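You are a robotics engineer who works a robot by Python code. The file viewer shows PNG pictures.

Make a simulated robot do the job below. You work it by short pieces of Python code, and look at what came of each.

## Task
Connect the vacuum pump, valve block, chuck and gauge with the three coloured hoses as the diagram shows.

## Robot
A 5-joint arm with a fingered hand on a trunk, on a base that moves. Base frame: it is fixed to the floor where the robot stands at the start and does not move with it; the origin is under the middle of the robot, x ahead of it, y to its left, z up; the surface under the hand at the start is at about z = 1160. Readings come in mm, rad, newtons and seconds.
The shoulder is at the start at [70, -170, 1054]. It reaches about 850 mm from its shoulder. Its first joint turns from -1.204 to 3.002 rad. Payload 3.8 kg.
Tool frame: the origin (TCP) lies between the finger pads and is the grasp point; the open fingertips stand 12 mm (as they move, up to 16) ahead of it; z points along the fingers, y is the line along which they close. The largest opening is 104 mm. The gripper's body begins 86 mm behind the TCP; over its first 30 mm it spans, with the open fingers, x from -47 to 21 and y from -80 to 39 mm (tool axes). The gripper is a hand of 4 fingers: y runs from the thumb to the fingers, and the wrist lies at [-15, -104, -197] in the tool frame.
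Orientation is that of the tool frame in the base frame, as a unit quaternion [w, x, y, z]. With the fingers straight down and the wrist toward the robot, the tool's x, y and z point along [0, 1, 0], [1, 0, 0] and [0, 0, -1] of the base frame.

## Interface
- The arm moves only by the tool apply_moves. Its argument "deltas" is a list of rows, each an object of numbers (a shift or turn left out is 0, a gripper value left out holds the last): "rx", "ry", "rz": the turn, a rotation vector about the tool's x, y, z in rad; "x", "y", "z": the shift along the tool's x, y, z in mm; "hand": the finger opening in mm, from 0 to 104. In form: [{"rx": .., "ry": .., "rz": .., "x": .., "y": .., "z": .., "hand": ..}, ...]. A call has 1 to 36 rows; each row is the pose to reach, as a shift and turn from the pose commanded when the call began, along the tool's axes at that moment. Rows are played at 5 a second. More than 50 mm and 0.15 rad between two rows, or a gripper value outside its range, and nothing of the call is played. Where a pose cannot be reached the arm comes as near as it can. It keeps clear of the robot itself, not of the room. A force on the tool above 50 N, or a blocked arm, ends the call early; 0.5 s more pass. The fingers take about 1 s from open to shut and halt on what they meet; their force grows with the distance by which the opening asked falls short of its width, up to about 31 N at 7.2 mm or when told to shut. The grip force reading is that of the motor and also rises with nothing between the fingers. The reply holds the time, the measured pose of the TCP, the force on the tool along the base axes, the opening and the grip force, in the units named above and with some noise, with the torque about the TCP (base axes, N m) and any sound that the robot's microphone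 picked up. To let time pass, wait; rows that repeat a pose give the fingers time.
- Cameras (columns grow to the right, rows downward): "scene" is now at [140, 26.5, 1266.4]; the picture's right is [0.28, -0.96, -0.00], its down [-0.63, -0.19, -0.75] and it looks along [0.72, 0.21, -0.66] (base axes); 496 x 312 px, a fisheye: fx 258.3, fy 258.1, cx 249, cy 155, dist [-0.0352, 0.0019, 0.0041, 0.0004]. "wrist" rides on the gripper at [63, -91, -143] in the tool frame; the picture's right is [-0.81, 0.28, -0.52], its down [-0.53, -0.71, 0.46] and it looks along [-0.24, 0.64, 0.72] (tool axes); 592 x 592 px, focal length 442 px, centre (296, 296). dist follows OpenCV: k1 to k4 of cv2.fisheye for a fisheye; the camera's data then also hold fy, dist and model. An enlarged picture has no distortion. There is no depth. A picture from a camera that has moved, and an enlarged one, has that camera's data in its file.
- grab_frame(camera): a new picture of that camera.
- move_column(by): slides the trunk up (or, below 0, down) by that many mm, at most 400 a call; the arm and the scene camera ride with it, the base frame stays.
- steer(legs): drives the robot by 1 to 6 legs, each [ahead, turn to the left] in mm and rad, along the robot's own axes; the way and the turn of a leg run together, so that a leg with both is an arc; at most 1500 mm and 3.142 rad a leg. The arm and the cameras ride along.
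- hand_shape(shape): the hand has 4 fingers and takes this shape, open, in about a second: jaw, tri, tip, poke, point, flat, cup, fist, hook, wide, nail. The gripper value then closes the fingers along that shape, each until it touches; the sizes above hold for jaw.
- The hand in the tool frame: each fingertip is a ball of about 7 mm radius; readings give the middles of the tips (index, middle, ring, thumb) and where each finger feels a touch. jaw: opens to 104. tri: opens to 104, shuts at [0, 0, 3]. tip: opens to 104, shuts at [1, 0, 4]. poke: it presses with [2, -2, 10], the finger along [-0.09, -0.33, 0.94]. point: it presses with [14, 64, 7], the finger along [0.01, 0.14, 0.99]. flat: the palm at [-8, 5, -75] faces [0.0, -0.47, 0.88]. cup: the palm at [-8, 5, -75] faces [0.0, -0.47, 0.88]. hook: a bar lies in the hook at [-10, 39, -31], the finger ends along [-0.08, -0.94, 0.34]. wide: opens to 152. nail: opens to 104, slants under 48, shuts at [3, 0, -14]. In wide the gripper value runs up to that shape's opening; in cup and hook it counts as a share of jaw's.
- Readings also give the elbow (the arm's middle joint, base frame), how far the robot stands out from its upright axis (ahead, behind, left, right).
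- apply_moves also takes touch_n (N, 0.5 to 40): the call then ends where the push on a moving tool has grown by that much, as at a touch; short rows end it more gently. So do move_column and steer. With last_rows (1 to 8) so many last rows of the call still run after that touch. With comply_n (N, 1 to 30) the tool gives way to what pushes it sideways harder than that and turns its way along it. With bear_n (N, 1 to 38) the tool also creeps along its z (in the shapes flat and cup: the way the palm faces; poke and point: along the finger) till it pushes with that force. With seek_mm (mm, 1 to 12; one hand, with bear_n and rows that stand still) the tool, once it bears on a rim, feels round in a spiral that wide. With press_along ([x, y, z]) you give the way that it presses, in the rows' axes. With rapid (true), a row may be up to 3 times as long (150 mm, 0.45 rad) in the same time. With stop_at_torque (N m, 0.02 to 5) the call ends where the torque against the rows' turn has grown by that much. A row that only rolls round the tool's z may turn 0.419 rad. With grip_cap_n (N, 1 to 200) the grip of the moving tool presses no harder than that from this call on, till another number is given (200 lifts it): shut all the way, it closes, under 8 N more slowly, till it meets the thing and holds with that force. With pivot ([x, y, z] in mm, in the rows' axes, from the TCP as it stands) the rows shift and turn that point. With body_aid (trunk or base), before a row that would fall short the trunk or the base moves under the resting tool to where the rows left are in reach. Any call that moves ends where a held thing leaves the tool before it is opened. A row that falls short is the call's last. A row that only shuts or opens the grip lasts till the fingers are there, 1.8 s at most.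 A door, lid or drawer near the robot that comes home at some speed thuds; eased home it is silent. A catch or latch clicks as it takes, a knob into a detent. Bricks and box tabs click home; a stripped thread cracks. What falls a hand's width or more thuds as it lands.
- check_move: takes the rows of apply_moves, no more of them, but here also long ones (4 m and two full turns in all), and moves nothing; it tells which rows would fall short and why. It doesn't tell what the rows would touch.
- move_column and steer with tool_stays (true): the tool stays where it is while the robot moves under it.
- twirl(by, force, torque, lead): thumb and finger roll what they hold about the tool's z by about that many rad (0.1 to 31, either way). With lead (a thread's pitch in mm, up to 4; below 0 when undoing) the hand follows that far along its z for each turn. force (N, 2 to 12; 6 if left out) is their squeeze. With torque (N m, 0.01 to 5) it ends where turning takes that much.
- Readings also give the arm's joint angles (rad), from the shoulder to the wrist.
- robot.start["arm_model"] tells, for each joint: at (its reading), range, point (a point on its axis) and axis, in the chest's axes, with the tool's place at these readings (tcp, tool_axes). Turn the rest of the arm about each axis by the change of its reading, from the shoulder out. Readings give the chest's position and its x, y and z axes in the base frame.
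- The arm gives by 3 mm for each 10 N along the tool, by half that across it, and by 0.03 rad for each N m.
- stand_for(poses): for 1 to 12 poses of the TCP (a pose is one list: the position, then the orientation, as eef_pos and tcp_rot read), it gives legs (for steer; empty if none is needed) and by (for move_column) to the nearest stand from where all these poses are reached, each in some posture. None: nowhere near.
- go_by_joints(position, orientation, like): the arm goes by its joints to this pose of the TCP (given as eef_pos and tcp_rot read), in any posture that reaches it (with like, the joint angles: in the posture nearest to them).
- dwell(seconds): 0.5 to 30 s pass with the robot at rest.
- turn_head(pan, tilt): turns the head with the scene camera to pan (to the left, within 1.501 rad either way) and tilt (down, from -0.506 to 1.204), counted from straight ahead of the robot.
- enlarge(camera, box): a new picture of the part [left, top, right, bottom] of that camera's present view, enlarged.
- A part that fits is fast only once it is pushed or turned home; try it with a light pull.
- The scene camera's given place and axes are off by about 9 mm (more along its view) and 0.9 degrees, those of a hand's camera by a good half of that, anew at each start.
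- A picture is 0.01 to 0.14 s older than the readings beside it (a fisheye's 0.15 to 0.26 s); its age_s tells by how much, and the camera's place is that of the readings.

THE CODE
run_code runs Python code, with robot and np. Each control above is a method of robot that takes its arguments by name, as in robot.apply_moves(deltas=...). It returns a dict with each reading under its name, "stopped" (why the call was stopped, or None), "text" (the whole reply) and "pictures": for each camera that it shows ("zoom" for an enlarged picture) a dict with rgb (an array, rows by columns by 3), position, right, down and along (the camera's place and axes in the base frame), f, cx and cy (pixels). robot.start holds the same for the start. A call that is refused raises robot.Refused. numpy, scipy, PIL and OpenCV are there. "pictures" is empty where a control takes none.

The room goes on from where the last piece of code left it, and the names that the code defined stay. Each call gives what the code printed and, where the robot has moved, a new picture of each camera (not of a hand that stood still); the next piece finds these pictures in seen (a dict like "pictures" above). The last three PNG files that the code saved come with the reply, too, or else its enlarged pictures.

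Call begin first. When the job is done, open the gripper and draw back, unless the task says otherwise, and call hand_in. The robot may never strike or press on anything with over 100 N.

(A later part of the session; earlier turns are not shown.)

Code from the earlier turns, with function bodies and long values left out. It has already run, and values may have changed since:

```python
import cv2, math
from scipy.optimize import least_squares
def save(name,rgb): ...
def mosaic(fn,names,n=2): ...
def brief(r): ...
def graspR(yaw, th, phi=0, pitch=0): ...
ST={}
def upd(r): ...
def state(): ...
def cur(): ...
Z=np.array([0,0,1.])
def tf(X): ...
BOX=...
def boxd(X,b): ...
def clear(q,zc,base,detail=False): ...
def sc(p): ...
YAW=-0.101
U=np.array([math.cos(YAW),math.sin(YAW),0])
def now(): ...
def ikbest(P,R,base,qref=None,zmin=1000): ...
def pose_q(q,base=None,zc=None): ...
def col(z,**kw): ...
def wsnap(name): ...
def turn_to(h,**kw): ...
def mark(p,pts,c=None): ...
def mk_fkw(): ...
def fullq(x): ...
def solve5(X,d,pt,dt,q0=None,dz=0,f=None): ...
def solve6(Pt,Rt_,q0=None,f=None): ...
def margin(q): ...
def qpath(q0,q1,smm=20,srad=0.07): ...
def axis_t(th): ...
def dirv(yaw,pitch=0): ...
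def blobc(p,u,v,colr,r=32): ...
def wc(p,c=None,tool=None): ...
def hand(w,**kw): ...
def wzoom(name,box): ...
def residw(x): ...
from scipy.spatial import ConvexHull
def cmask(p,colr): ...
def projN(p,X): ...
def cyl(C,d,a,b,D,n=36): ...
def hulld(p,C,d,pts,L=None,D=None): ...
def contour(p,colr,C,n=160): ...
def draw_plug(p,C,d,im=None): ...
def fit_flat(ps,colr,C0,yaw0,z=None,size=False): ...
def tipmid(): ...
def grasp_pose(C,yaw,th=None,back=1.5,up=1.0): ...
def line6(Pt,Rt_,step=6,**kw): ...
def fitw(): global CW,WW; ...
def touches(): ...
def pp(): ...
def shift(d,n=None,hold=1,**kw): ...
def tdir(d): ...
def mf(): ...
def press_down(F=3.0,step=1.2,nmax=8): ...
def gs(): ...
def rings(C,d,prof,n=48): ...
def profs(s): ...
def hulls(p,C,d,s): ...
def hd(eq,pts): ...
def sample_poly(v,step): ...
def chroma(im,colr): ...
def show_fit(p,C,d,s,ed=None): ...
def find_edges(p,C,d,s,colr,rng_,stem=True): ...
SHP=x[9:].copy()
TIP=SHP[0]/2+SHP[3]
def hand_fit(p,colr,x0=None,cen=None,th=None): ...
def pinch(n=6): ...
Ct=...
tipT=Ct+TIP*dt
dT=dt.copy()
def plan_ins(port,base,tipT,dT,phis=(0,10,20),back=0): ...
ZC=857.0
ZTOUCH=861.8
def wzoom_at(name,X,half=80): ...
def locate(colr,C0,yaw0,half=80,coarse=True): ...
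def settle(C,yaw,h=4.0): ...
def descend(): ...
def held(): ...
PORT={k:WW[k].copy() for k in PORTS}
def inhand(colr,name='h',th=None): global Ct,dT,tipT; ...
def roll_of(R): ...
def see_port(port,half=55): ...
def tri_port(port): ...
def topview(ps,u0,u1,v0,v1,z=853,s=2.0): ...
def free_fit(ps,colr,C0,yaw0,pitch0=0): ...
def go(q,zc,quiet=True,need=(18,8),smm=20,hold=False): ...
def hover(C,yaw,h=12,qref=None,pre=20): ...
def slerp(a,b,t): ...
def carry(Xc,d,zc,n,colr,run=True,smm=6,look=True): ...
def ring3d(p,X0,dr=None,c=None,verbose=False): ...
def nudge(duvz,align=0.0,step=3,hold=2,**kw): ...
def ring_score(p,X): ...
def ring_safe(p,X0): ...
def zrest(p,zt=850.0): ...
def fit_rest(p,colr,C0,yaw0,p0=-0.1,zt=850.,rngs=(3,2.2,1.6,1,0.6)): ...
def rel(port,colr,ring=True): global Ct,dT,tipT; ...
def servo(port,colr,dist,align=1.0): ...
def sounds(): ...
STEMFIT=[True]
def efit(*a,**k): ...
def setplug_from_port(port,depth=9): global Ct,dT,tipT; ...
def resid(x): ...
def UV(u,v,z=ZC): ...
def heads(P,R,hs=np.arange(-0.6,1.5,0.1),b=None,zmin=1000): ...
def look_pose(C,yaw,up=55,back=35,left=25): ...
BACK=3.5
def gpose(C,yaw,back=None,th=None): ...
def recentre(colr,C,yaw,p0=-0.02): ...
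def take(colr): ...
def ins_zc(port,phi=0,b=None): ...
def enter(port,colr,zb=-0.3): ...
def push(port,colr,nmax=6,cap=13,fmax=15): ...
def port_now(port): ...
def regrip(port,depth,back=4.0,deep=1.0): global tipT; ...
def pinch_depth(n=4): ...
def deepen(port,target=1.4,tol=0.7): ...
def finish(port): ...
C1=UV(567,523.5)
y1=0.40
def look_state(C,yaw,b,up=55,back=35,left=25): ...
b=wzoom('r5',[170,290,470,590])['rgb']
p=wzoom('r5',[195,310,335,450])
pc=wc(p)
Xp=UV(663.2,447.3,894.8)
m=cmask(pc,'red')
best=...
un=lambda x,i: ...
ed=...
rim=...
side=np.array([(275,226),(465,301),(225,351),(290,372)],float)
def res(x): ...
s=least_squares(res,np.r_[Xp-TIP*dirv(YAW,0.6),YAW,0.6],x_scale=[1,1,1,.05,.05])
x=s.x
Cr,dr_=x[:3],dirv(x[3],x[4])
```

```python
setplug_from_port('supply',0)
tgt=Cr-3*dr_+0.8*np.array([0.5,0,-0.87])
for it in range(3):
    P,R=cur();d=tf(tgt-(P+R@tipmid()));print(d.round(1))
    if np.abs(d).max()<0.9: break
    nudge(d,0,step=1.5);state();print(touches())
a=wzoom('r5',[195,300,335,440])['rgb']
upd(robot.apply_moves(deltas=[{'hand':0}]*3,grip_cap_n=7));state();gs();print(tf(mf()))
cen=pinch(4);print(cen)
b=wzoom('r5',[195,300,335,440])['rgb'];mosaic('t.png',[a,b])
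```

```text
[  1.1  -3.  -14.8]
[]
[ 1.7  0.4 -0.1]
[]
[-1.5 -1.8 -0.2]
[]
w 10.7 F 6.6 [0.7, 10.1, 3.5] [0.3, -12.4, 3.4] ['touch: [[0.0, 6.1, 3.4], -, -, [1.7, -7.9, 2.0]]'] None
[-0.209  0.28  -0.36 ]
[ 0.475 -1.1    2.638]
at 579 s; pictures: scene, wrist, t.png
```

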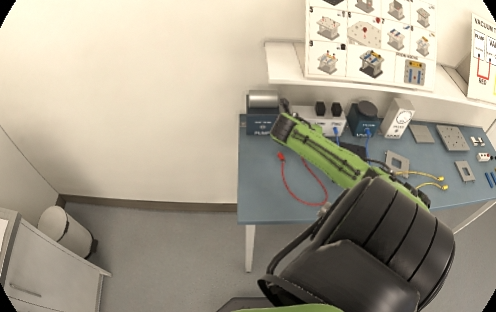

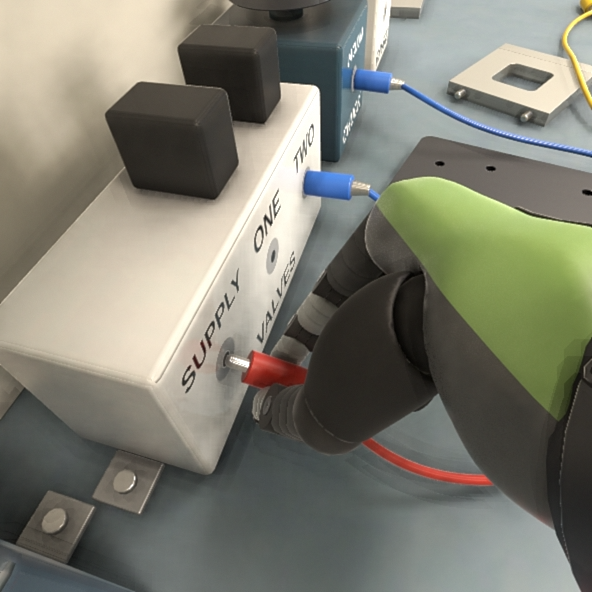

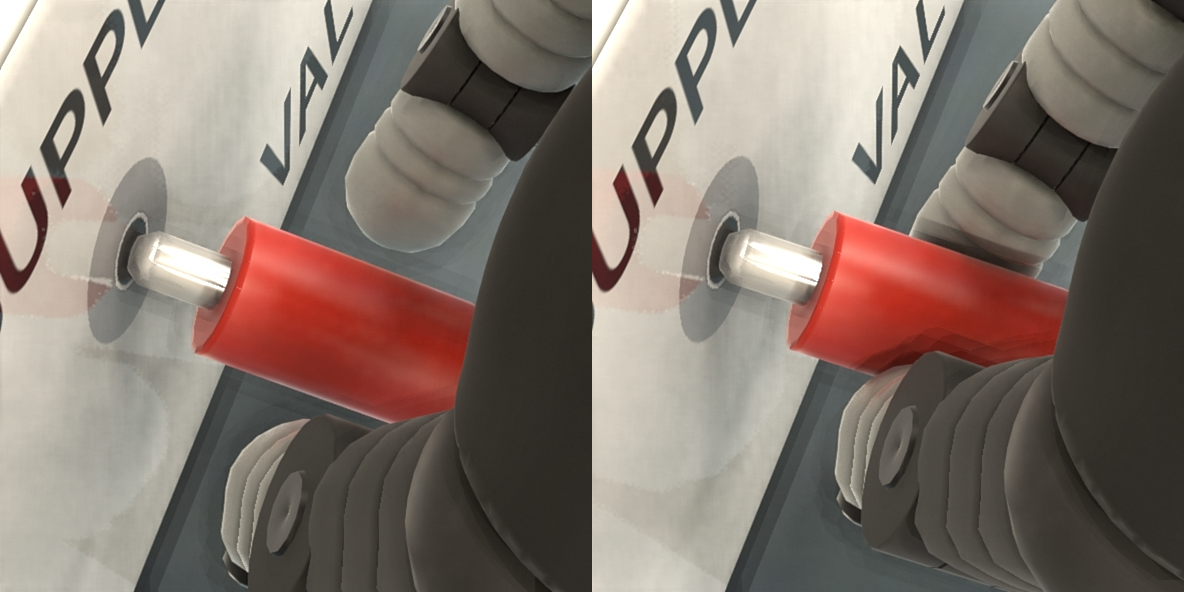

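```python
piv=Xp-2.2*U
P,R=cur();pp_=P+R@cen;v=tf(pp_-piv);rad=np.linalg.norm(v);print(v,rad)
ims=[];n=5
for i in range(1,n+1):
    P,R=cur();c=tf(P+R@cen-piv)
    t=slerp(v/rad,np.array([-1.0,0,0]),i/n)*(rad-0.7)
    setplug_from_port('supply',0);nudge(t-c,0,step=1.0);F=tf(mf());print(i,(t-c).round(1),'F',F.round(1),end=' ');held()
    ims.append(cv2.resize(wzoom('r5',[195,300,335,440])['rgb'],(396,396)))
    if F[0]<-4 or abs(F[2])>3: break
mosaic('t.png',ims,3)
```

```text
[-18.386  -3.415 -12.431] 22.454972989057655
1 [-0.8  0.7  2.5] F [-0.9  0.5 -1. ] w 10.6 F 7.1 [0.7, 10.1, 3.5] [0.3, -12.4, 3.4] ['touch: [[-0.2, 6.1, 2.6], -, -, [1.6, -7.8, 2.0]]'] None
2 [-1.1  0.2  2.8] F [-0.2  0.  -1.4] w 10.6 F 6.7 [0.9, 11.5, 4.0] [-0.3, -12.4, 2.7] ['touch: [[-0.1, 6.2, 3.1], -, -, [1.0, -8.3, 2.1]]'] None
3 [-0.2  2.7  2.7] F [-1.6 -0.8 -1.7] w 10.6 F 7.1 [0.9, 11.5, 4.0] [-0.3, -12.4, 2.7] ['touch: [[0.9, 6.7, 2.7], -, -, [0.6, -7.0, 2.1]]'] None
4 [0.4 0.4 1.6] F [-1.6 -1.1 -1.6] w 10.6 F 6.8 [0.9, 11.5, 4.0] [-0.3, -12.4, 2.7] ['touch: [[1.1, 6.4, 3.5], -, -, [1.3, -6.4, 1.2]]'] None
5 [-0.5  1.3  3.3] F [-2.  -1.5 -1.8] w 10.6 F 6.9 [0.9, 11.5, 4.0] [0.6, -13.3, 2.6] ['touch: [[2.0, 6.1, 2.8], -, -, [1.1, -7.0, 2.0]]'] None
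at 585 s; pictures: scene, wrist, t.png
```

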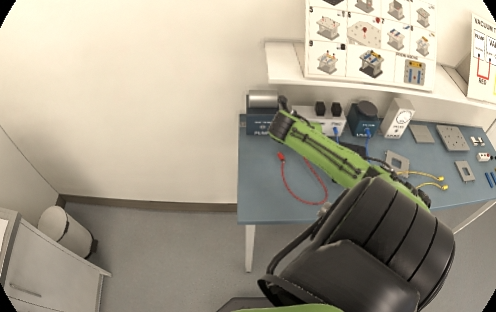

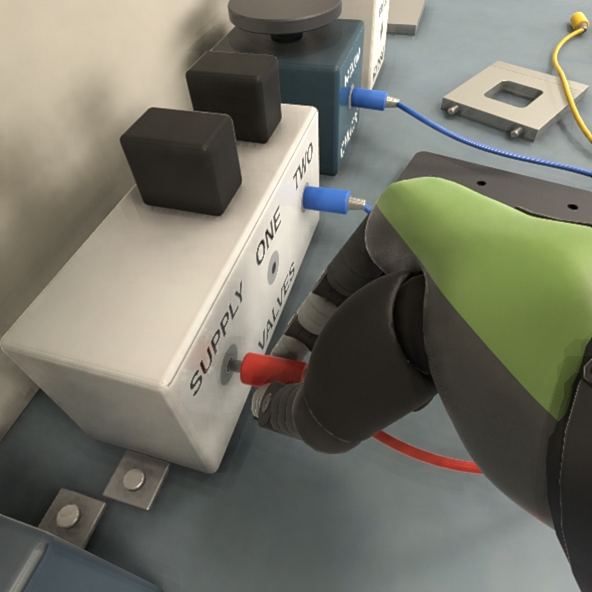

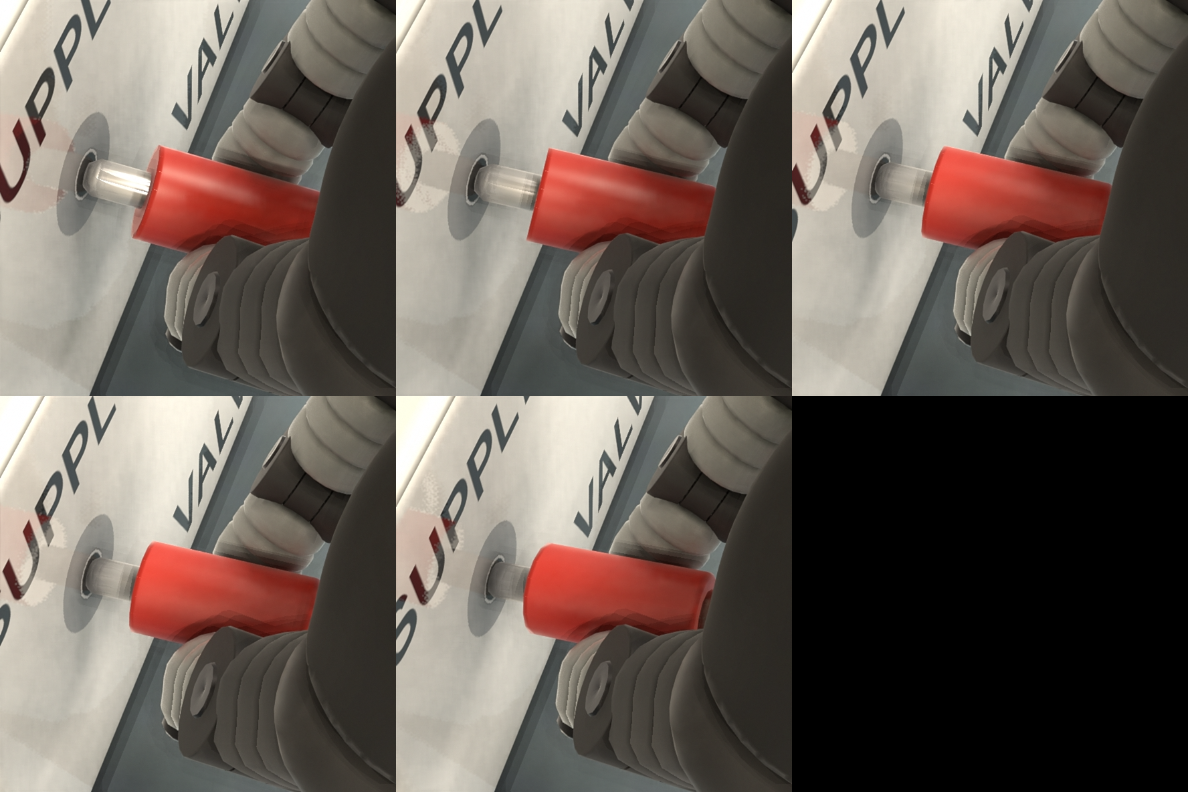

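```python
STEMFIT[0]=False
PORT['supply']=Xp.copy()
e,X,im,ok=rel('supply','red');d,c=pinch_depth();print('pinch rel port',tf(cur()[0]+cur()[1]@c-X))
save('t.png',im)
```

```text
C [2.95 0.86 3.59] ahead of pinch 1.8 yaw -2.6 pitch -4.9 sd [1.1 1.7] tip [19.24  1.86 18.74]
   port [662.3 449.3 895.5] tip-port [ 1.8 -1.7 -3.5] dir yaw -1.5 pitch -8.3 F [-2.  -1.5 -1.6] roll 3
pinch [1.31 0.22 2.82] below TCP 1.58 world z 895.3
pinch rel port [-22.058  -0.563  -0.168]
at 588 s; pictures: scene, wrist, t.png
```

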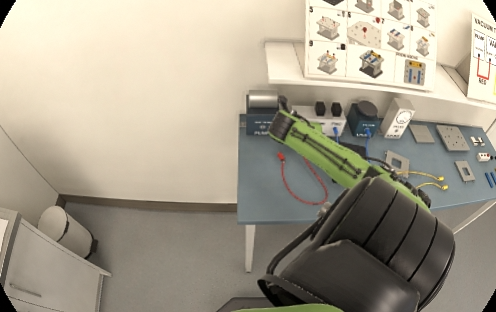

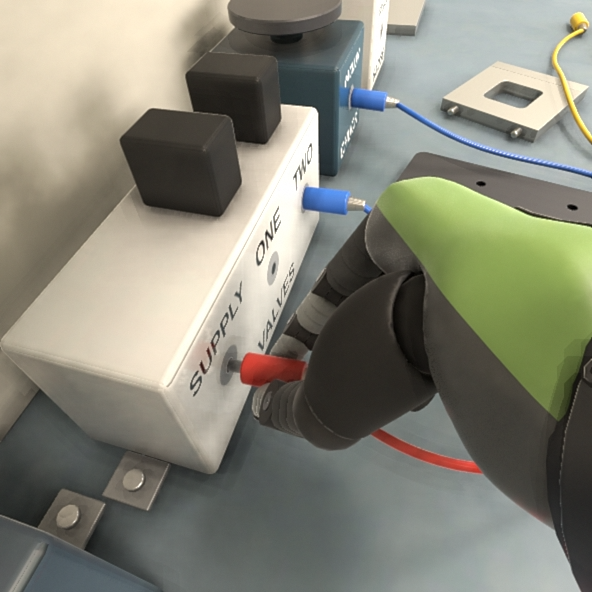

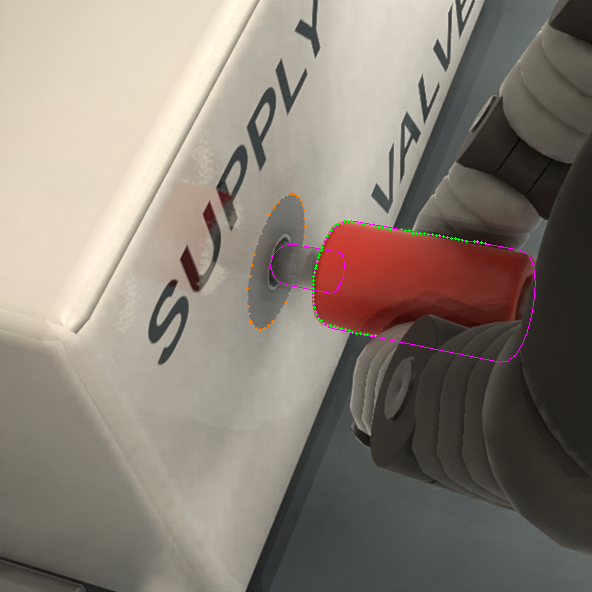

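```python
setplug_from_port('supply',1.5);nudge([0.8,-0.5,-1.4],0,step=0.8);print(tf(mf()));held()
sn,ims=push('supply','red',10,cap=14);mosaic('t.png',ims[-2:]);print(sn)
```

```text
[-2.628 -1.241 -0.5  ]
w 8.4 F 7.8 [0.9, 11.5, 4.0] [1.2, -11.6, 3.3] ['touch: [[1.6, 7.5, 4.2], -, -, [0.5, -5.5, 2.6]]'] None
F [-3.  -1.2 -1.1] [] [639.  444.8 896.6] w 8.4 F 7.3 [0.9, 11.5, 4.0] [1.2, -11.6, 3.3] ['touch: [[2.5, 7.0, 2.8], -, -, [1.0, -5.6, 2.8]]'] None
F [-3.6 -1.  -1.2] [] [639.9 445.6 895.1] w 8.5 F 7.2 [0.9, 11.5, 4.0] [-1.0, -11.5, 2.6] ['touch: [[2.5, 6.8, 2.7], -, -, [0.0, -6.4, 2.2]]'] None
w 9.5 F 13.7 [4.7, 10.7, 4.9] [0.7, -11.2, 2.0] ['touch: [[5.9, 7.3, 2.8], -, -, [2.0, -5.5, 0.5]]'] None
F [-7.5 -1.5 -2. ] [] [640.4 444.8 892.9] w 7.9 F 14.0 [6.7, 10.0, 5.6] [2.0, -11.0, 1.8] ['touch: [[6.5, 5.6, 2.0], -, -, [2.9, -5.9, 1.3]]'] None
F [-6.2  0.4 -1.4] [] [642.  445.8 894.6] w 8.4 F 14.0 [2.0, 8.8, 3.5] [0.6, -11.7, 2.7] ['touch: [[2.7, 6.1, 2.7], -, -, [1.9, -6.8, 0.8]]'] None
F [-8.4  1.3 -0.6] [] [644.1 446.9 893.6] w 8.1 F 14.0 [0.3, 9.8, 3.7] [0.6, -11.7, 2.7] ['touch: [[2.1, 5.6, 3.2], -, -, [2.2, -7.1, 1.0]]'] None
F [-9.   0.7 -1.4] [] [644.4 447.1 893.4] w 8.0 F 14.0 [0.3, 9.8, 3.7] [0.6, -11.7, 2.7] ['touch: [[1.7, 5.6, 3.1], -, -, [2.3, -6.5, 0.6]]'] None
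F [-12.    0.3  -1.9] [] [644.9 445.7 894.1] w 8.0 F 14.5 [0.3, 9.8, 3.7] [0.6, -11.7, 2.7] ['touch: [[1.9, 6.1, 3.6], -, -, [1.9, -7.0, 1.2]]'] None
F [-11.4   0.3  -1.7] [] [645.1 446.6 894.3] w 8.1 F 13.7 [0.3, 9.8, 3.7] [0.0, -10.5, 1.6] ['touch: [[1.8, 5.3, 2.8], -, -, [0.1, -6.3, 1.3]]'] None
F [-11.1   0.5  -4.4] [] [648.9 445.6 892. ] w 8.5 F 14.0 [1.1, 9.1, 3.8] [0.0, -10.5, 1.6] ['touch: [[2.8, 4.8, 2.8], -, -, [2.0, -6.8, 0.0]]'] None
F [-10.2   1.6  -7. ] [] [650.8 446.6 890.8] w 8.5 F 14.0 [0.8, 8.2, 4.0] [0.0, -10.5, 1.6] ['touch: [[2.7, 5.5, 0.7], -, -, [1.9, -7.1, -1.7]]'] None
Traceback (most recent call last):
  File "code114", line 3, in <module>
    sn,ims=push('supply','red',10,cap=14);mosaic('t.png',ims[-2:]);print(sn)
           ~~~~^^^^^^^^^^^^^^^^^^^^^^^^^^
  File "code95", line 9, in push
    r=nudge([1.6,float(np.clip(F[1]*0.15,-.4,.4)),float(np.clip(F[2]*0.12,-.4,.4))],0,step=0.8);s=sounds();F=tf(mf());print('F',F.round(1),s,tf(cur()[0]).round(1),end=' ');held()
                                                                                                                                                                            ~~~~^^
  File "code56", line 5, in held
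    if not ok: raise RuntimeError('plug lost?')
               ^^^^^^^^^^^^^^^^^^^^^^^^^^^^^^^^
RuntimeError: plug lost?
at 602 s; pictures: scene, wrist, 928_zoom.png, 930_zoom.png, 932_zoom.png
```

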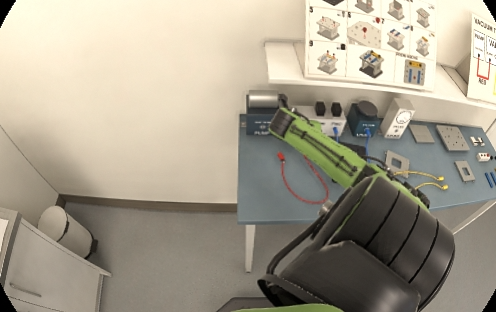

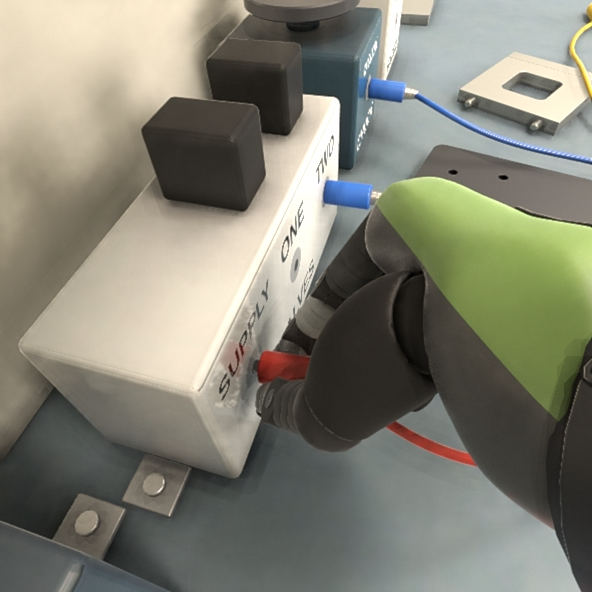

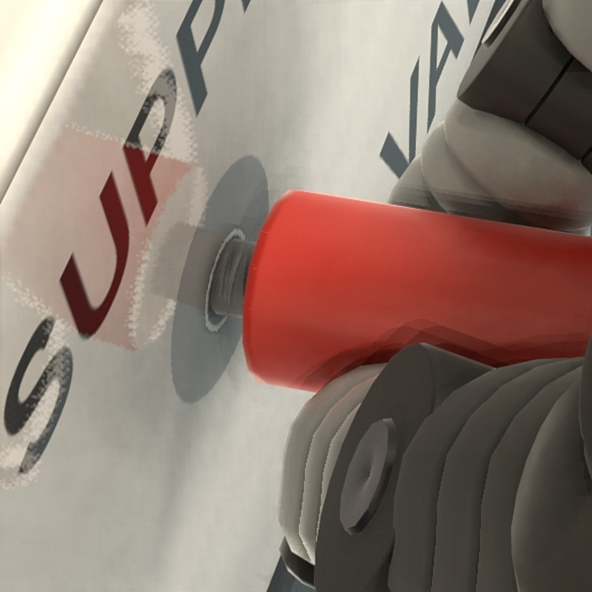

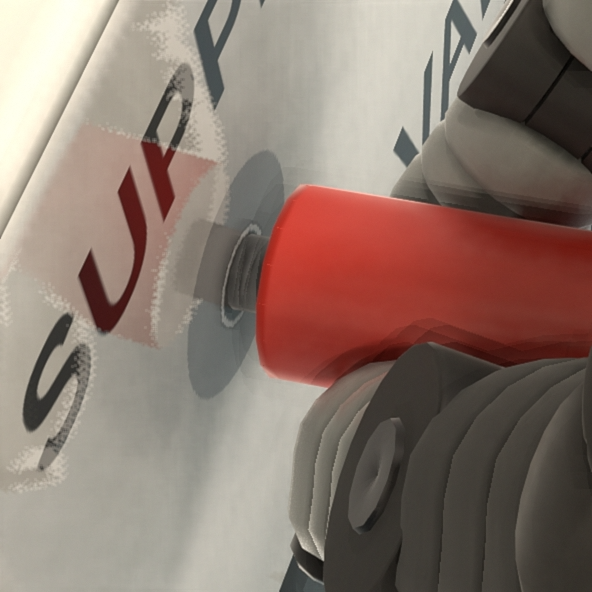

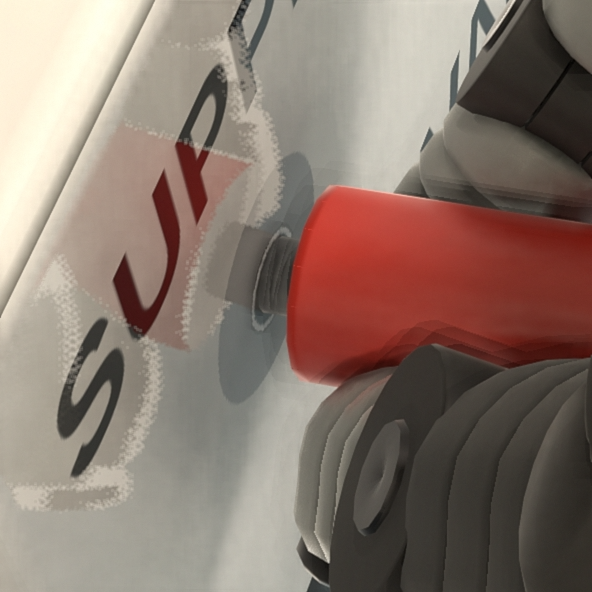

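```python
def unload_open(port):
    setplug_from_port(port,4)
    for i in range(4):
        F=tf(mf())
        if F[0]>-2: break
        nudge([max(F[0]*0.45,-3),0,0],0,step=1.0)
    upd(robot.apply_moves(deltas=[{'hand':w} for w in (10,14,18,22,22)],grip_cap_n=8));state();gs();print(tf(mf()),tf(cur()[0]))
def goto_pinch(port,depth,back=5.0,zt=None,vt=None):
    """bring open tips to the plug in the socket; zt: TCP height"""
    for it in range(4):
        P,R=cur();setplug_from_port(port,depth);t=tf(PORT[port]);c=tf(P+R@tipmid())
        d=np.array([t[0]+depth-TIP-back-c[0],(t[1] if vt is None else vt)-c[1],zt-P[2]]);print('  err',d.round(1))
        if it>0 and abs(d[0])<1.8 and abs(d[1])<1.0 and abs(d[2])<0.7: break
        assert np.linalg.norm(d)<22
        nudge(d*(1 if it==0 else 0.8),0,step=1.5);state()
    upd(robot.apply_moves(deltas=[{'hand':0}]*3,grip_cap_n=8));state();gs();print(tf(mf()))
def push(port,colr,nmax=6,cap=13,fmax=17):
    ims=[];snapped=False
    for i in range(nmax):
        F=tf(mf())
        if F[0]<-3 and ST['grip_force']<cap-2:
            upd(robot.apply_moves(deltas=[{'hand':0}]*2,grip_cap_n=cap));gs()
        setplug_from_port(port,3)
        r=nudge([1.8,0,float(np.clip(-F[2]*0.15,-.5,.5))],0,step=0.9);s=sounds();F=tf(mf());print('F',F.round(1),s,tf(cur()[0]).round(1),end=' ');gs()
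        ims.append(wzoom('r4',[205,320,305,420])['rgb'])
        t=np.array(ST['fingertips'])
        if s: snapped=True;break
        if F[0]<-fmax or abs(F[2])>3.5 or t[0,1]-t[3,1]<18: break
    return snapped,ims
unload_open('supply')
goto_pinch('supply',4.7,5.0,zt=895.3,vt=446.6)
print(deepen('supply',target=1.7,tol=0.6))
save('t.png',wzoom('r4',[195,315,315,435])['rgb'])
```

```text
w 22.0 F 0.0 [0.1, 17.3, 3.6] [0.2, -18.8, 3.3] [] None
[-0.402 -0.302  0.06 ] [647.852 446.799 891.4  ]
  err [-9.3 -1.1  3.9]
  err [ 0.2  0.5 -3.3]
  err [-0.5  0.6  1.3]
  err [-0.4 -0.5 -0.2]
w 7.6 F 7.8 [0.9, 9.7, 4.3] [0.2, -12.8, 3.1] ['touch: [[3.4, 6.0, 2.9], -, -, [0.5, -8.1, 2.2]]'] None
[ 0.019 -0.782  0.22 ]
pinch [ 2.09 -0.95  2.36] below TCP 0.73 world z 894.7
  dz asked 1.0 got 3.5
w 10.8 F 8.7 [1.5, 11.2, 4.5] [-0.3, -12.2, 3.4] ['touch: [[0.4, 7.3, 2.9], -, -, [0.8, -6.5, 1.3]]'] None
[ 0.027  0.033 -0.35 ]
pinch [0.7  0.14 2.45] below TCP 1.63 world z 897.2
True
at 625 s; pictures: scene, wrist, t.png
```

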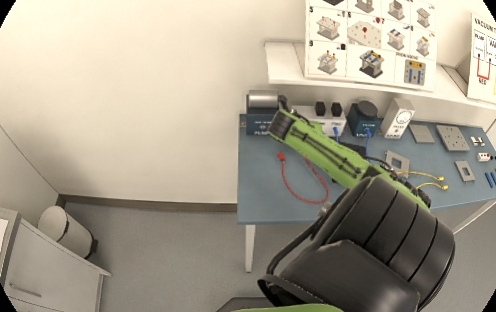

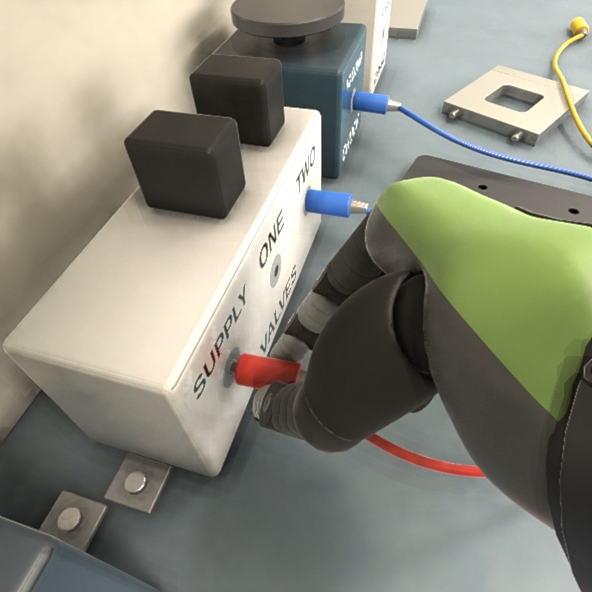

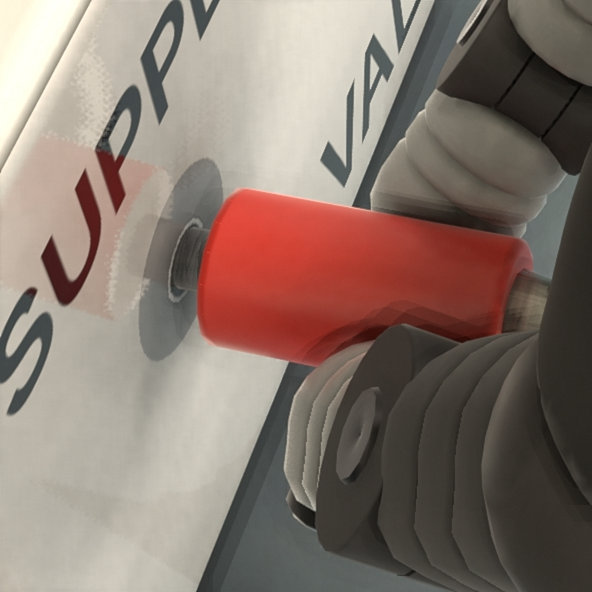

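```python
upd(robot.apply_moves(deltas=[{'hand':0}]*2,grip_cap_n=19));state();gs();print(tf(mf()))
sn,ims=push('supply','red',9,cap=19);mosaic('t.png',ims[-2:]);print(sn)
```

```text
w 9.4 F 19.4 [1.5, 11.2, 4.5] [-0.4, -12.1, 3.0] ['touch: [[0.9, 6.7, 2.5], -, -, [0.9, -7.2, 1.3]]'] None
[ 0.064  0.358 -0.14 ]
F [-2.9  1.3 -0.1] [] [639.5 446.1 898.6] w 9.5 F 19.1 [1.5, 11.2, 4.5] [-0.4, -11.4, 1.9] ['touch: [[1.2, 6.8, 2.7], -, -, [1.4, -7.4, 2.1]]'] None
F [-5.4  1.2 -0. ] [] [639.3 446.2 896.3] w 9.5 F 18.8 [1.5, 11.2, 4.5] [-1.4, -10.5, 2.9] ['touch: [[1.0, 6.6, 2.7], -, -, [0.4, -7.2, 2.2]]'] None
F [-6.9  1.1  0.4] [] [639.7 445.9 896.1] w 9.5 F 19.3 [1.5, 11.2, 4.5] [-1.4, -10.5, 2.9] ['touch: [[1.5, 6.9, 3.0], -, -, [0.7, -7.3, 1.7]]'] None
F [-10.9   1.3  -0.1] [] [641.2 444.8 896.9] w 9.4 F 19.4 [1.5, 11.2, 4.5] [-1.4, -10.5, 2.9] ['touch: [[0.6, 7.0, 3.0], -, -, [0.5, -6.3, 2.1]]'] None
F [-13.5   0.6   0.2] [] [641.6 445.  896.6] w 9.4 F 19.3 [1.5, 11.2, 4.5] [-1.4, -10.5, 2.9] ['touch: [[0.6, 7.0, 3.4], -, -, [0.4, -6.1, 2.0]]'] None
F [-10.9   0.8  -0.2] ['heard: snap'] [644.2 446.4 896.4] w 9.4 F 19.1 [1.5, 11.2, 4.5] [0.1, -10.7, 2.1] ['touch: [[1.0, 7.3, 4.0], -, -, [-0.3, -6.1, 1.4]]'] None
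True
at 633 s; pictures: scene, wrist, t.png
```

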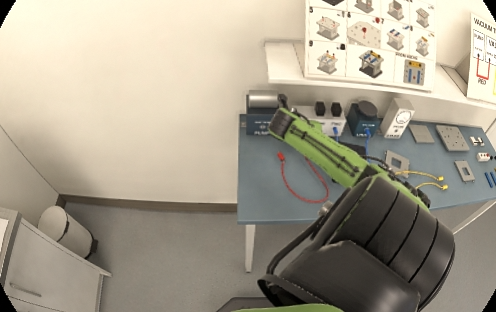

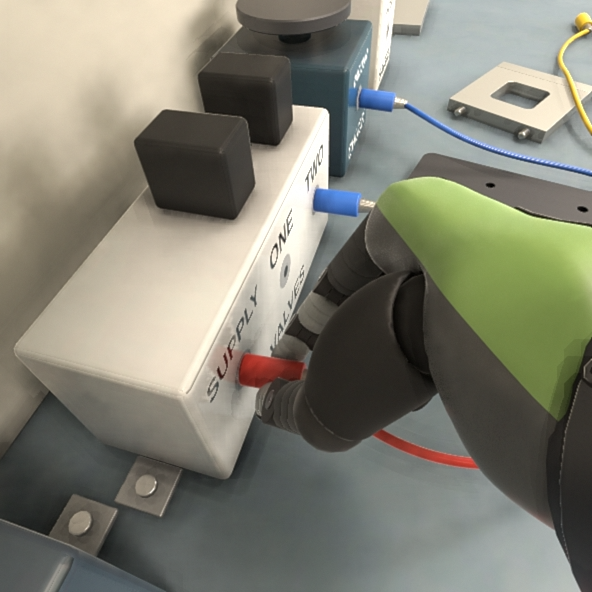

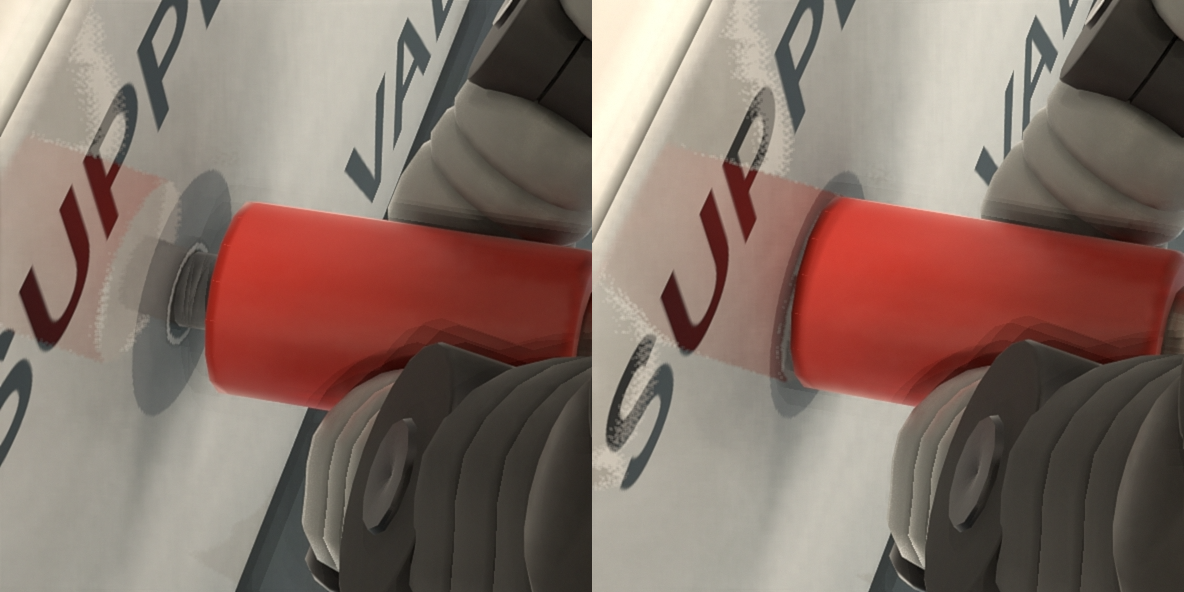

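```python
def finish(port):
    setplug_from_port(port,9)
    for i in range(3):
        nudge([1.3,0,0],0,step=0.7);F=tf(mf());print('seat F',F.round(1),sounds(),tf(cur()[0]).round(1))
        if F[0]<-13: break
    for i in range(10):
        nudge([-1.8,0,0],0,step=0.9);F=tf(mf());print('pull F',F.round(1),sounds(),tf(cur()[0]).round(1))
        if F[0]>2.5: break
    im0=wzoom('r4',[195,315,315,435])['rgb']
    for i in range(4):
        nudge([1.8,0,0],0,step=0.9);F=tf(mf())
        if F[0]<-1: break
    print('F',F.round(1))
    upd(robot.apply_moves(deltas=[{'hand':w} for w in (14,20,25,25)],grip_cap_n=8));gs()
    nudge([-3,0,8],0,step=2,touch_n=4);print(tf(mf()),touches(),ST['stopped'])
    upd(robot.move_column(by=22,touch_n=4));print(ST['stopped'])
    nudge([-30,0,0],0,step=5);state();print(tf(cur()[0]))
    return im0,wzoom_at('done_'+port,PORT[port]-15*U,70)['rgb']
mosaic('t.png',finish('supply'))
```

```text
seat F [-13.5   1.4   0. ] [] [644.6 446.4 896.5]
pull F [-10.9   1.3   0. ] [] [643.9 446.7 896.4]
pull F [-8.6  1.2 -0. ] [] [643.7 446.7 897. ]
pull F [-4.4  2.   0.2] [] [643.1 447.  896.5]
pull F [-1.8  1.4 -0. ] [] [642.8 446.9 896.6]
pull F [-0.4  2.4 -0.1] [] [642.6 446.7 896.6]
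pull F [4.3 1.8 0.4] [] [641.4 447.2 898.1]
F [-5.   1.1  0.3]
w 25.2 F 0.1 [0.0, 19.0, 3.8] [0.5, -20.5, 3.1] [] None
[-0.164  0.627  0.01 ] [] None
None
[614.129 447.301 928.   ]
at 651 s; pictures: scene, wrist, t.png
```

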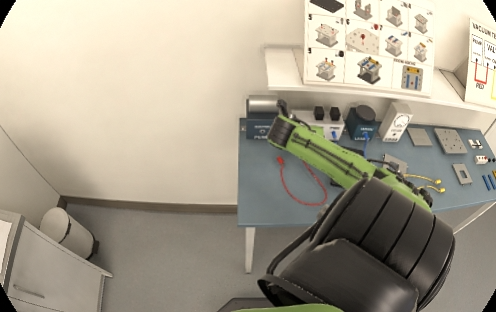

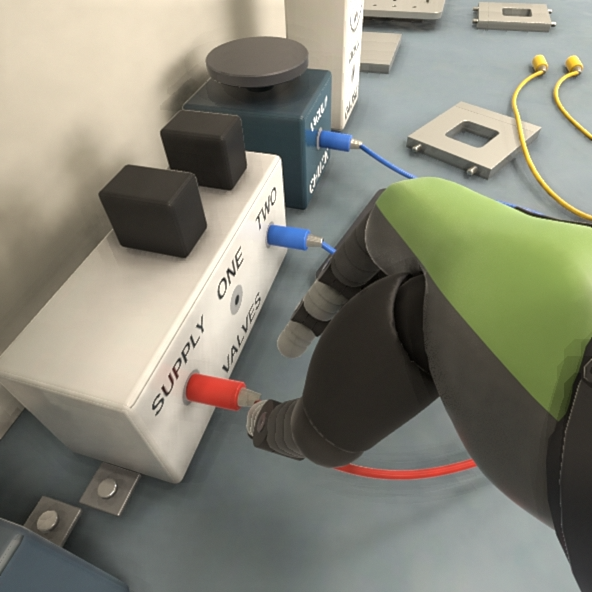

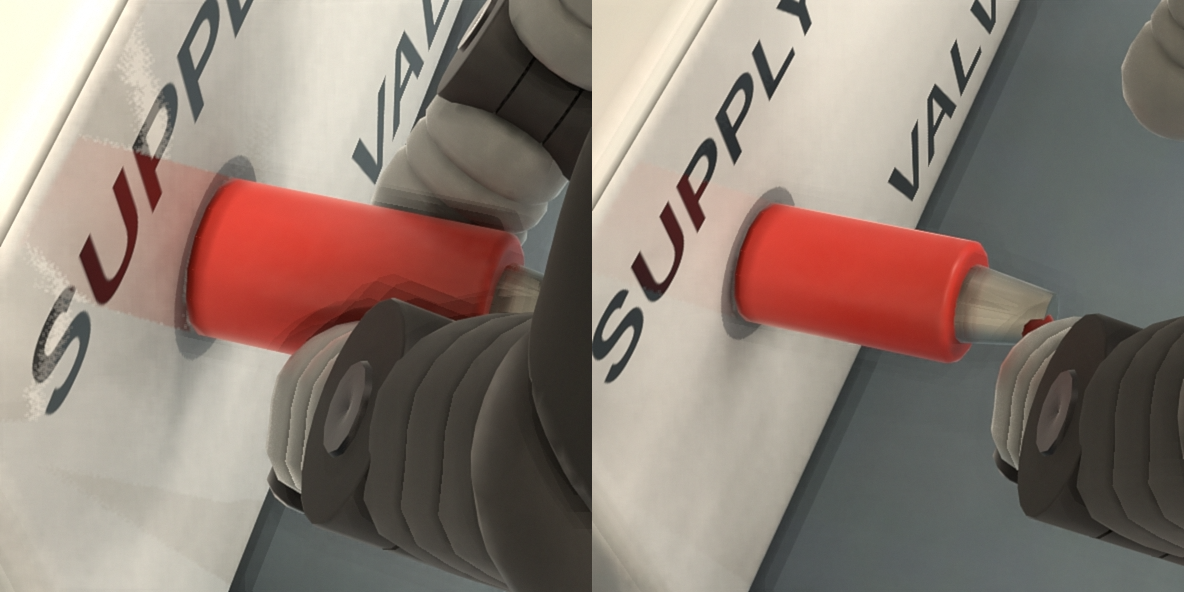

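```python
STEMFIT[0]=True
b=now()[2];bb=np.r_[b[:2],0.72]
THW=math.radians(28)
q,zc=look_state(C1,y1,b,up=55,back=30,left=25);print(q,zc,margin(q))
go(q,zc,quiet=False,need=(18,25))
state();v1=wzoom_at('v1',C1,70);pc=wc(v1)
C1,y1,e=fit_flat([pc],'red',C1,y1,z=ZC)
C1,y1,p1,im0=fit_rest(v1,'red',C1,y1,-0.02,rngs=(2,1.4,1,.6));save('t.png',im0)
upd(robot.hand_shape(shape='nail'));hand(24);state();print(ST['fingertips'])
```

```text
[-0.348  0.852  0.     2.102  0.    -1.668  2.363] 1319.351081701195 0.33933368088605165
[(35, 'shelf', 1, np.float64(0.27)), (35, 'valve', 0, np.float64(0.0))] 4
{'stopped': None, 'time_s': 653.9, 'eef_pos': [573.5, 471.9, 916.4], 'tcp_rot': [-0.049, 0.951, 0.193, 0.237], 'ft_force': [1.6, 0.2, 0.8], 'moment': [-0.01, -0.01, -0.02], 'gripper_width': 25.3, 'grip_force': 0.0, 'joint angles': [-0.354, 0.853, 0.0, 2.103, 0.0, -1.663, 2.367], 'robot x, y, heading': [-1.7, 601.6, 0.681], 'chest position': [-1.9, 604.1, 1322.1]}
plug [614.9 465.7 857. ] [564.8 525.3 857. ] yaw 0.285 pitch -0.0 rel tips [ 36.3 -18.3 -56. ] [107, 27]
[[2.9, 19.4, -12.5], [-9.1, -4.5, -46.6], [-24.5, -7.1, -55.1], [1.3, -19.5, -14.9]]
at 658 s; pictures: scene, wrist, t.png
```

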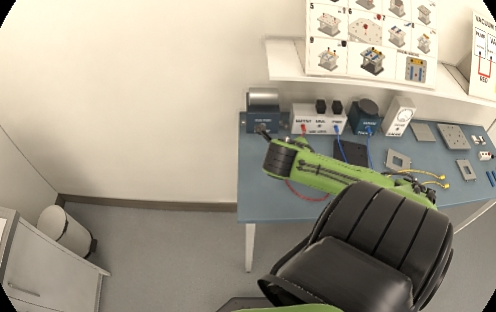

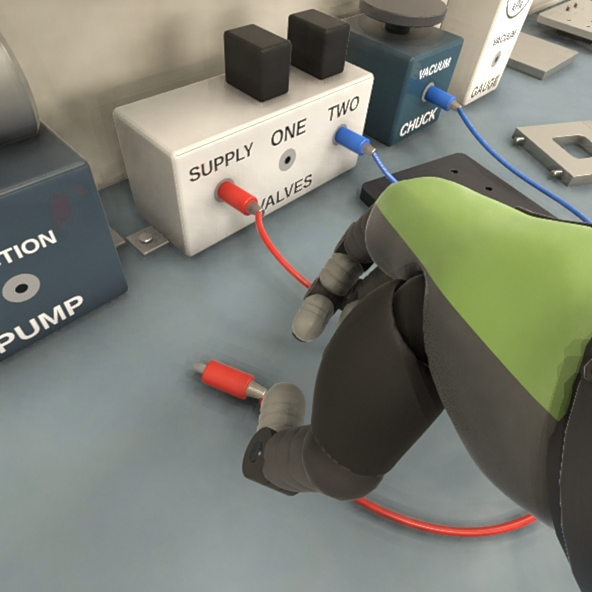

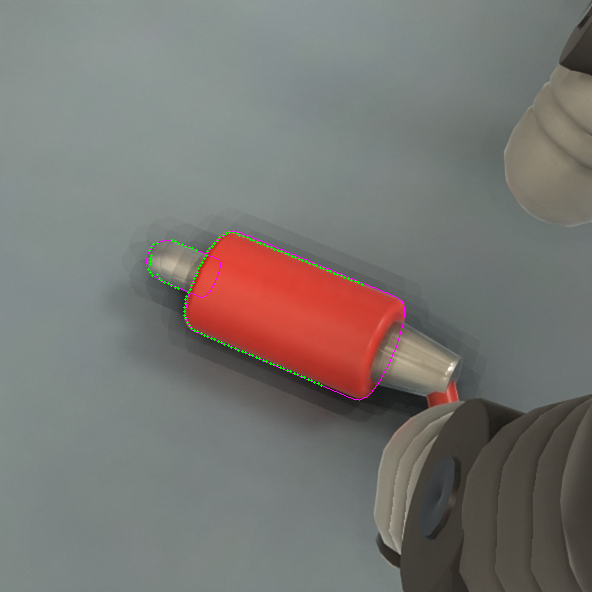

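```python
TIPOFF=np.array([2.0,0,-14.0])
def gpose(C,yaw,back=None,th=None):
    global ZTOUCH
    R=graspR(yaw,THW if th is None else th);P=np.array(C)-(BACK if back is None else back)*dirv(yaw)-R@TIPOFF;ZTOUCH=859.3-(R@TIPOFF)[2];P[2]=ZTOUCH;return P,R
def clear_all(q,zc,base):
    d=clear(q,zc,base,True);P,R=pose_q(q,base,zc);o=TIPOFF[2]-3.3
    pts=np.array([P+R@np.array(x) for x in ([0,0,o],[0,25,-10+o],[0,-25,-10+o],[-10,35,-45],[0,-30,-50],[-25,20,-35])])
    f={k:round(float((boxd(pts,b)-14).min())) for k,b in BOX.items()}
    return min(v[0] for v in d.values()),min(f.values()),min(d,key=lambda k:d[k][0]),min(f,key=f.get)
hover(C1,y1,13,pre=15)
C1,y1,p1,im=recentre('red',C1,y1)
for i in range(6):
    r=upd(robot.move_column(by=-7 if i==0 else -2.5,touch_n=2.5));state();P,R=cur();print(P,(P+R@tipmid())[2].round(1),mf(),touches(),r['stopped'])
    if mf()[2]>1.2: break
mosaic('t.png',[im,wzoom('v4',[200,280,360,440])['rgb']])
```

```text
hover q [-0.18  0.81  1.94 -1.7   2.31] 1263 margin 0.3
hover err [ 1.2  0.8 13.8] [-0.1  0.   0.3] None
plug [616.6 466.3 857. ] [566.4 526.1 857. ] yaw 0.286 pitch -0.0 rel tips [  3.7  -0.3 -15.9] [82, 34]
[615.2 466.8 855. ] 868.1 [-0.15  0.03 -0.15] [] None
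[616.4 467.  851. ] 864.1 [-0.09  0.   -0.19] [] None
[615.6 467.6 849.3] 862.4 [ 0.22  0.2  -0.47] [] None
[615.  467.2 845.3] 858.4 [ 0.35  0.17 -0.2 ] [] None
[616.8 466.8 844.1] 857.2 [ 0.02 -0.07  1.34] ['touch: [[-1.5, 16.3, -7.2], [-12.3, 1.1, -23.5], -, -]'] None
at 669 s; pictures: scene, wrist, t.png
```

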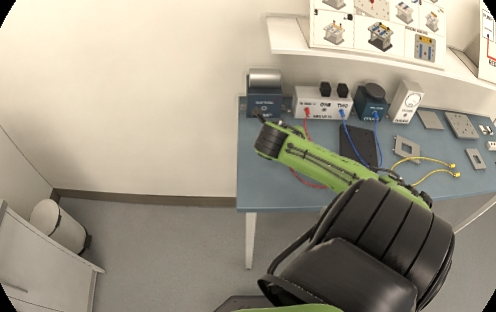

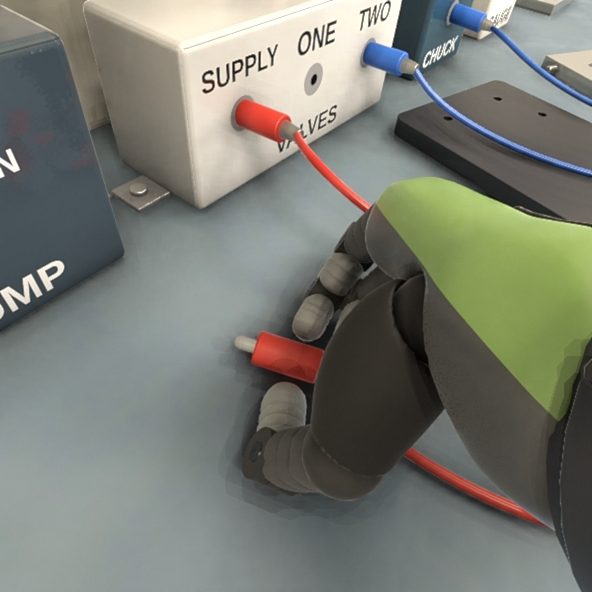

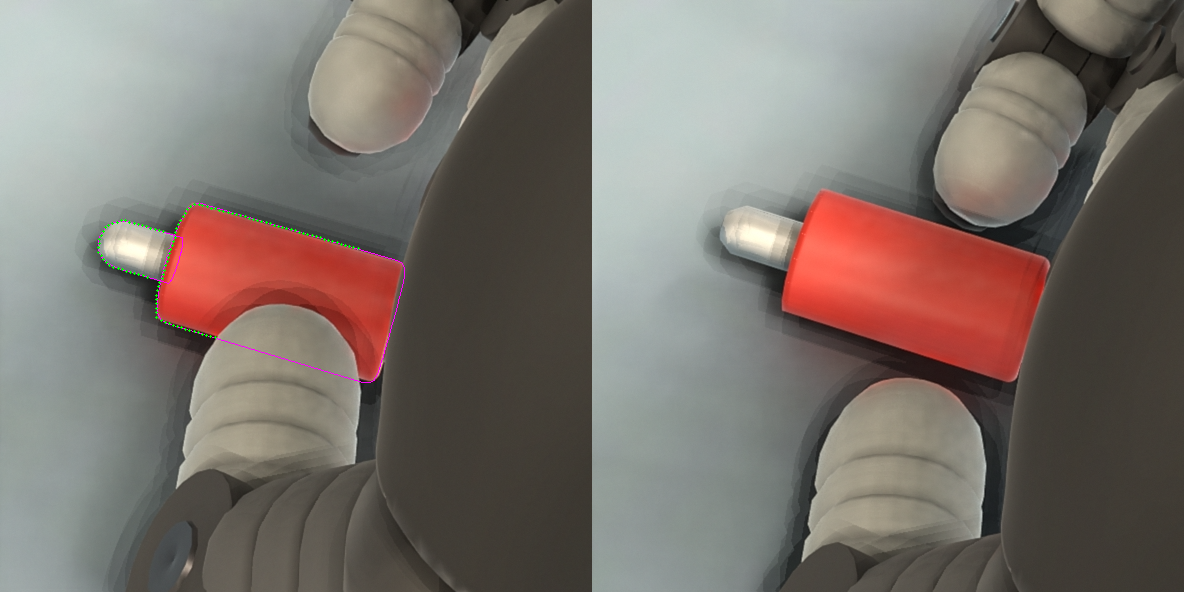

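```python
r=upd(robot.apply_moves(deltas=[{'hand':0}]*3,grip_cap_n=7));gs();state();gs();print(mf())
upd(robot.move_column(by=10,touch_n=20));gs()
upd(robot.move_column(by=15,touch_n=20));gs()
def pinch(n=6):
    out=[]
    for i in range(n):
        state();t=eval(touches()[0].split(':',1)[1].replace('-,','None,').replace(', -]',', None]'));out.append((np.array(t[0])+np.array(t[3]))/2)
    return np.mean(out,0)
HB=[200,285,340,425];HTH=math.radians(26)
def inhand(colr,name='h'):
    global Ct,dT,tipT
    cen=pinch(3);p=wzoom(name,HB);Ct,dT,im=hand_fit(p,colr,cen=cen,th=HTH);tipT=Ct+TIP*dT;return im
im=inhand('red');gs();save('t.png',im)
```

```text
w 9.7 F 3.8 [2.8, 9.8, -13.6] [2.9, -14.0, -15.3] ['touch: [[2.1, 7.0, -11.7], -, -, [1.4, -9.1, -13.6]]'] None
w 9.2 F 3.4 [2.8, 9.8, -13.6] [2.9, -14.0, -15.3] ['touch: [[2.6, 7.6, -11.9], -, -, [1.7, -8.8, -13.4]]'] None
[-0.02  0.11  1.1 ]
w 9.0 F 3.1 [2.6, 11.4, -13.6] [2.9, -14.0, -15.3] ['touch: [[3.0, 6.0, -12.6], -, -, [3.0, -8.0, -14.6]]'] None
w 9.0 F 2.7 [2.6, 11.4, -13.6] [2.9, -14.0, -15.3] ['touch: [[2.7, 6.2, -12.8], -, -, [3.3, -8.8, -14.0]]'] None
C [  5.98  -1.64 -11.64] ahead of pinch 3.3 yaw 2.5 pitch 0.8 sd [0.5 0.7] tip [26.1  -2.6  -2.15]
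w 9.0 F 3.2 [2.6, 11.4, -13.6] [2.9, -14.0, -15.3] ['touch: [[3.1, 5.1, -12.6], -, -, [3.1, -8.2, -14.2]]'] None
at 675 s; pictures: scene, wrist, t.png
```

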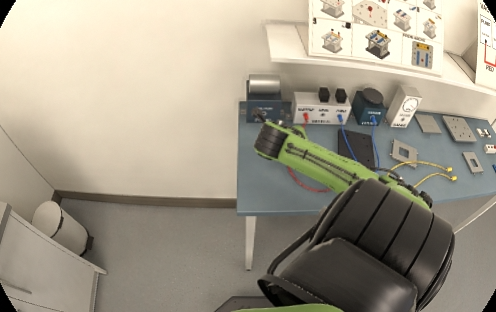

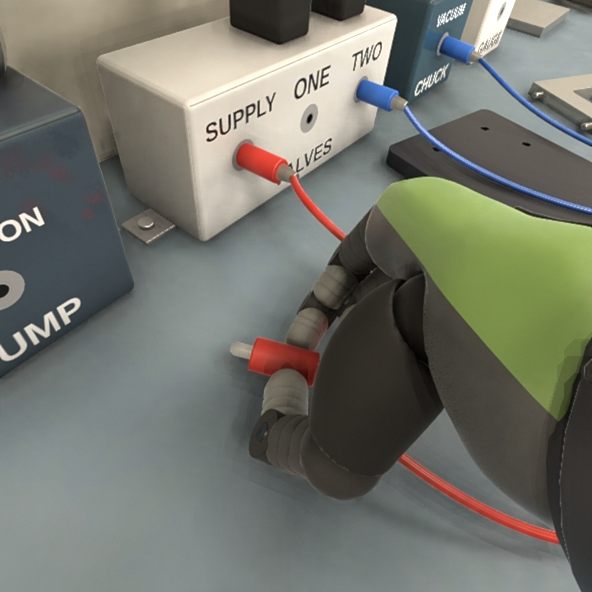

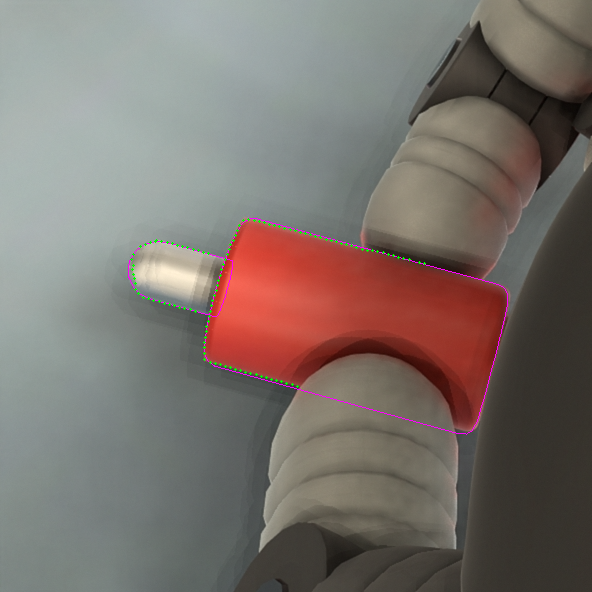

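```python
import inspect
brief() if False else None
print({k:(np.round(v,3) if isinstance(v,(list,np.ndarray)) else v) for k,v in ST.items() if k not in ('text','pictures')})
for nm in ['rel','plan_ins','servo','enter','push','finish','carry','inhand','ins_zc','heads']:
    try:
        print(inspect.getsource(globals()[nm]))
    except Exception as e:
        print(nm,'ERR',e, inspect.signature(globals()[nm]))
```

```text
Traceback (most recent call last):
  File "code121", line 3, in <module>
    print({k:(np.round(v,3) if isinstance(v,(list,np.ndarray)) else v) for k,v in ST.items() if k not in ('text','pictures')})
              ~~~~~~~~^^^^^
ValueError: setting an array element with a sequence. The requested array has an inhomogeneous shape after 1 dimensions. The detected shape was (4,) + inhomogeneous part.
at 675 s; pictures: none, as the robot has not moved
```

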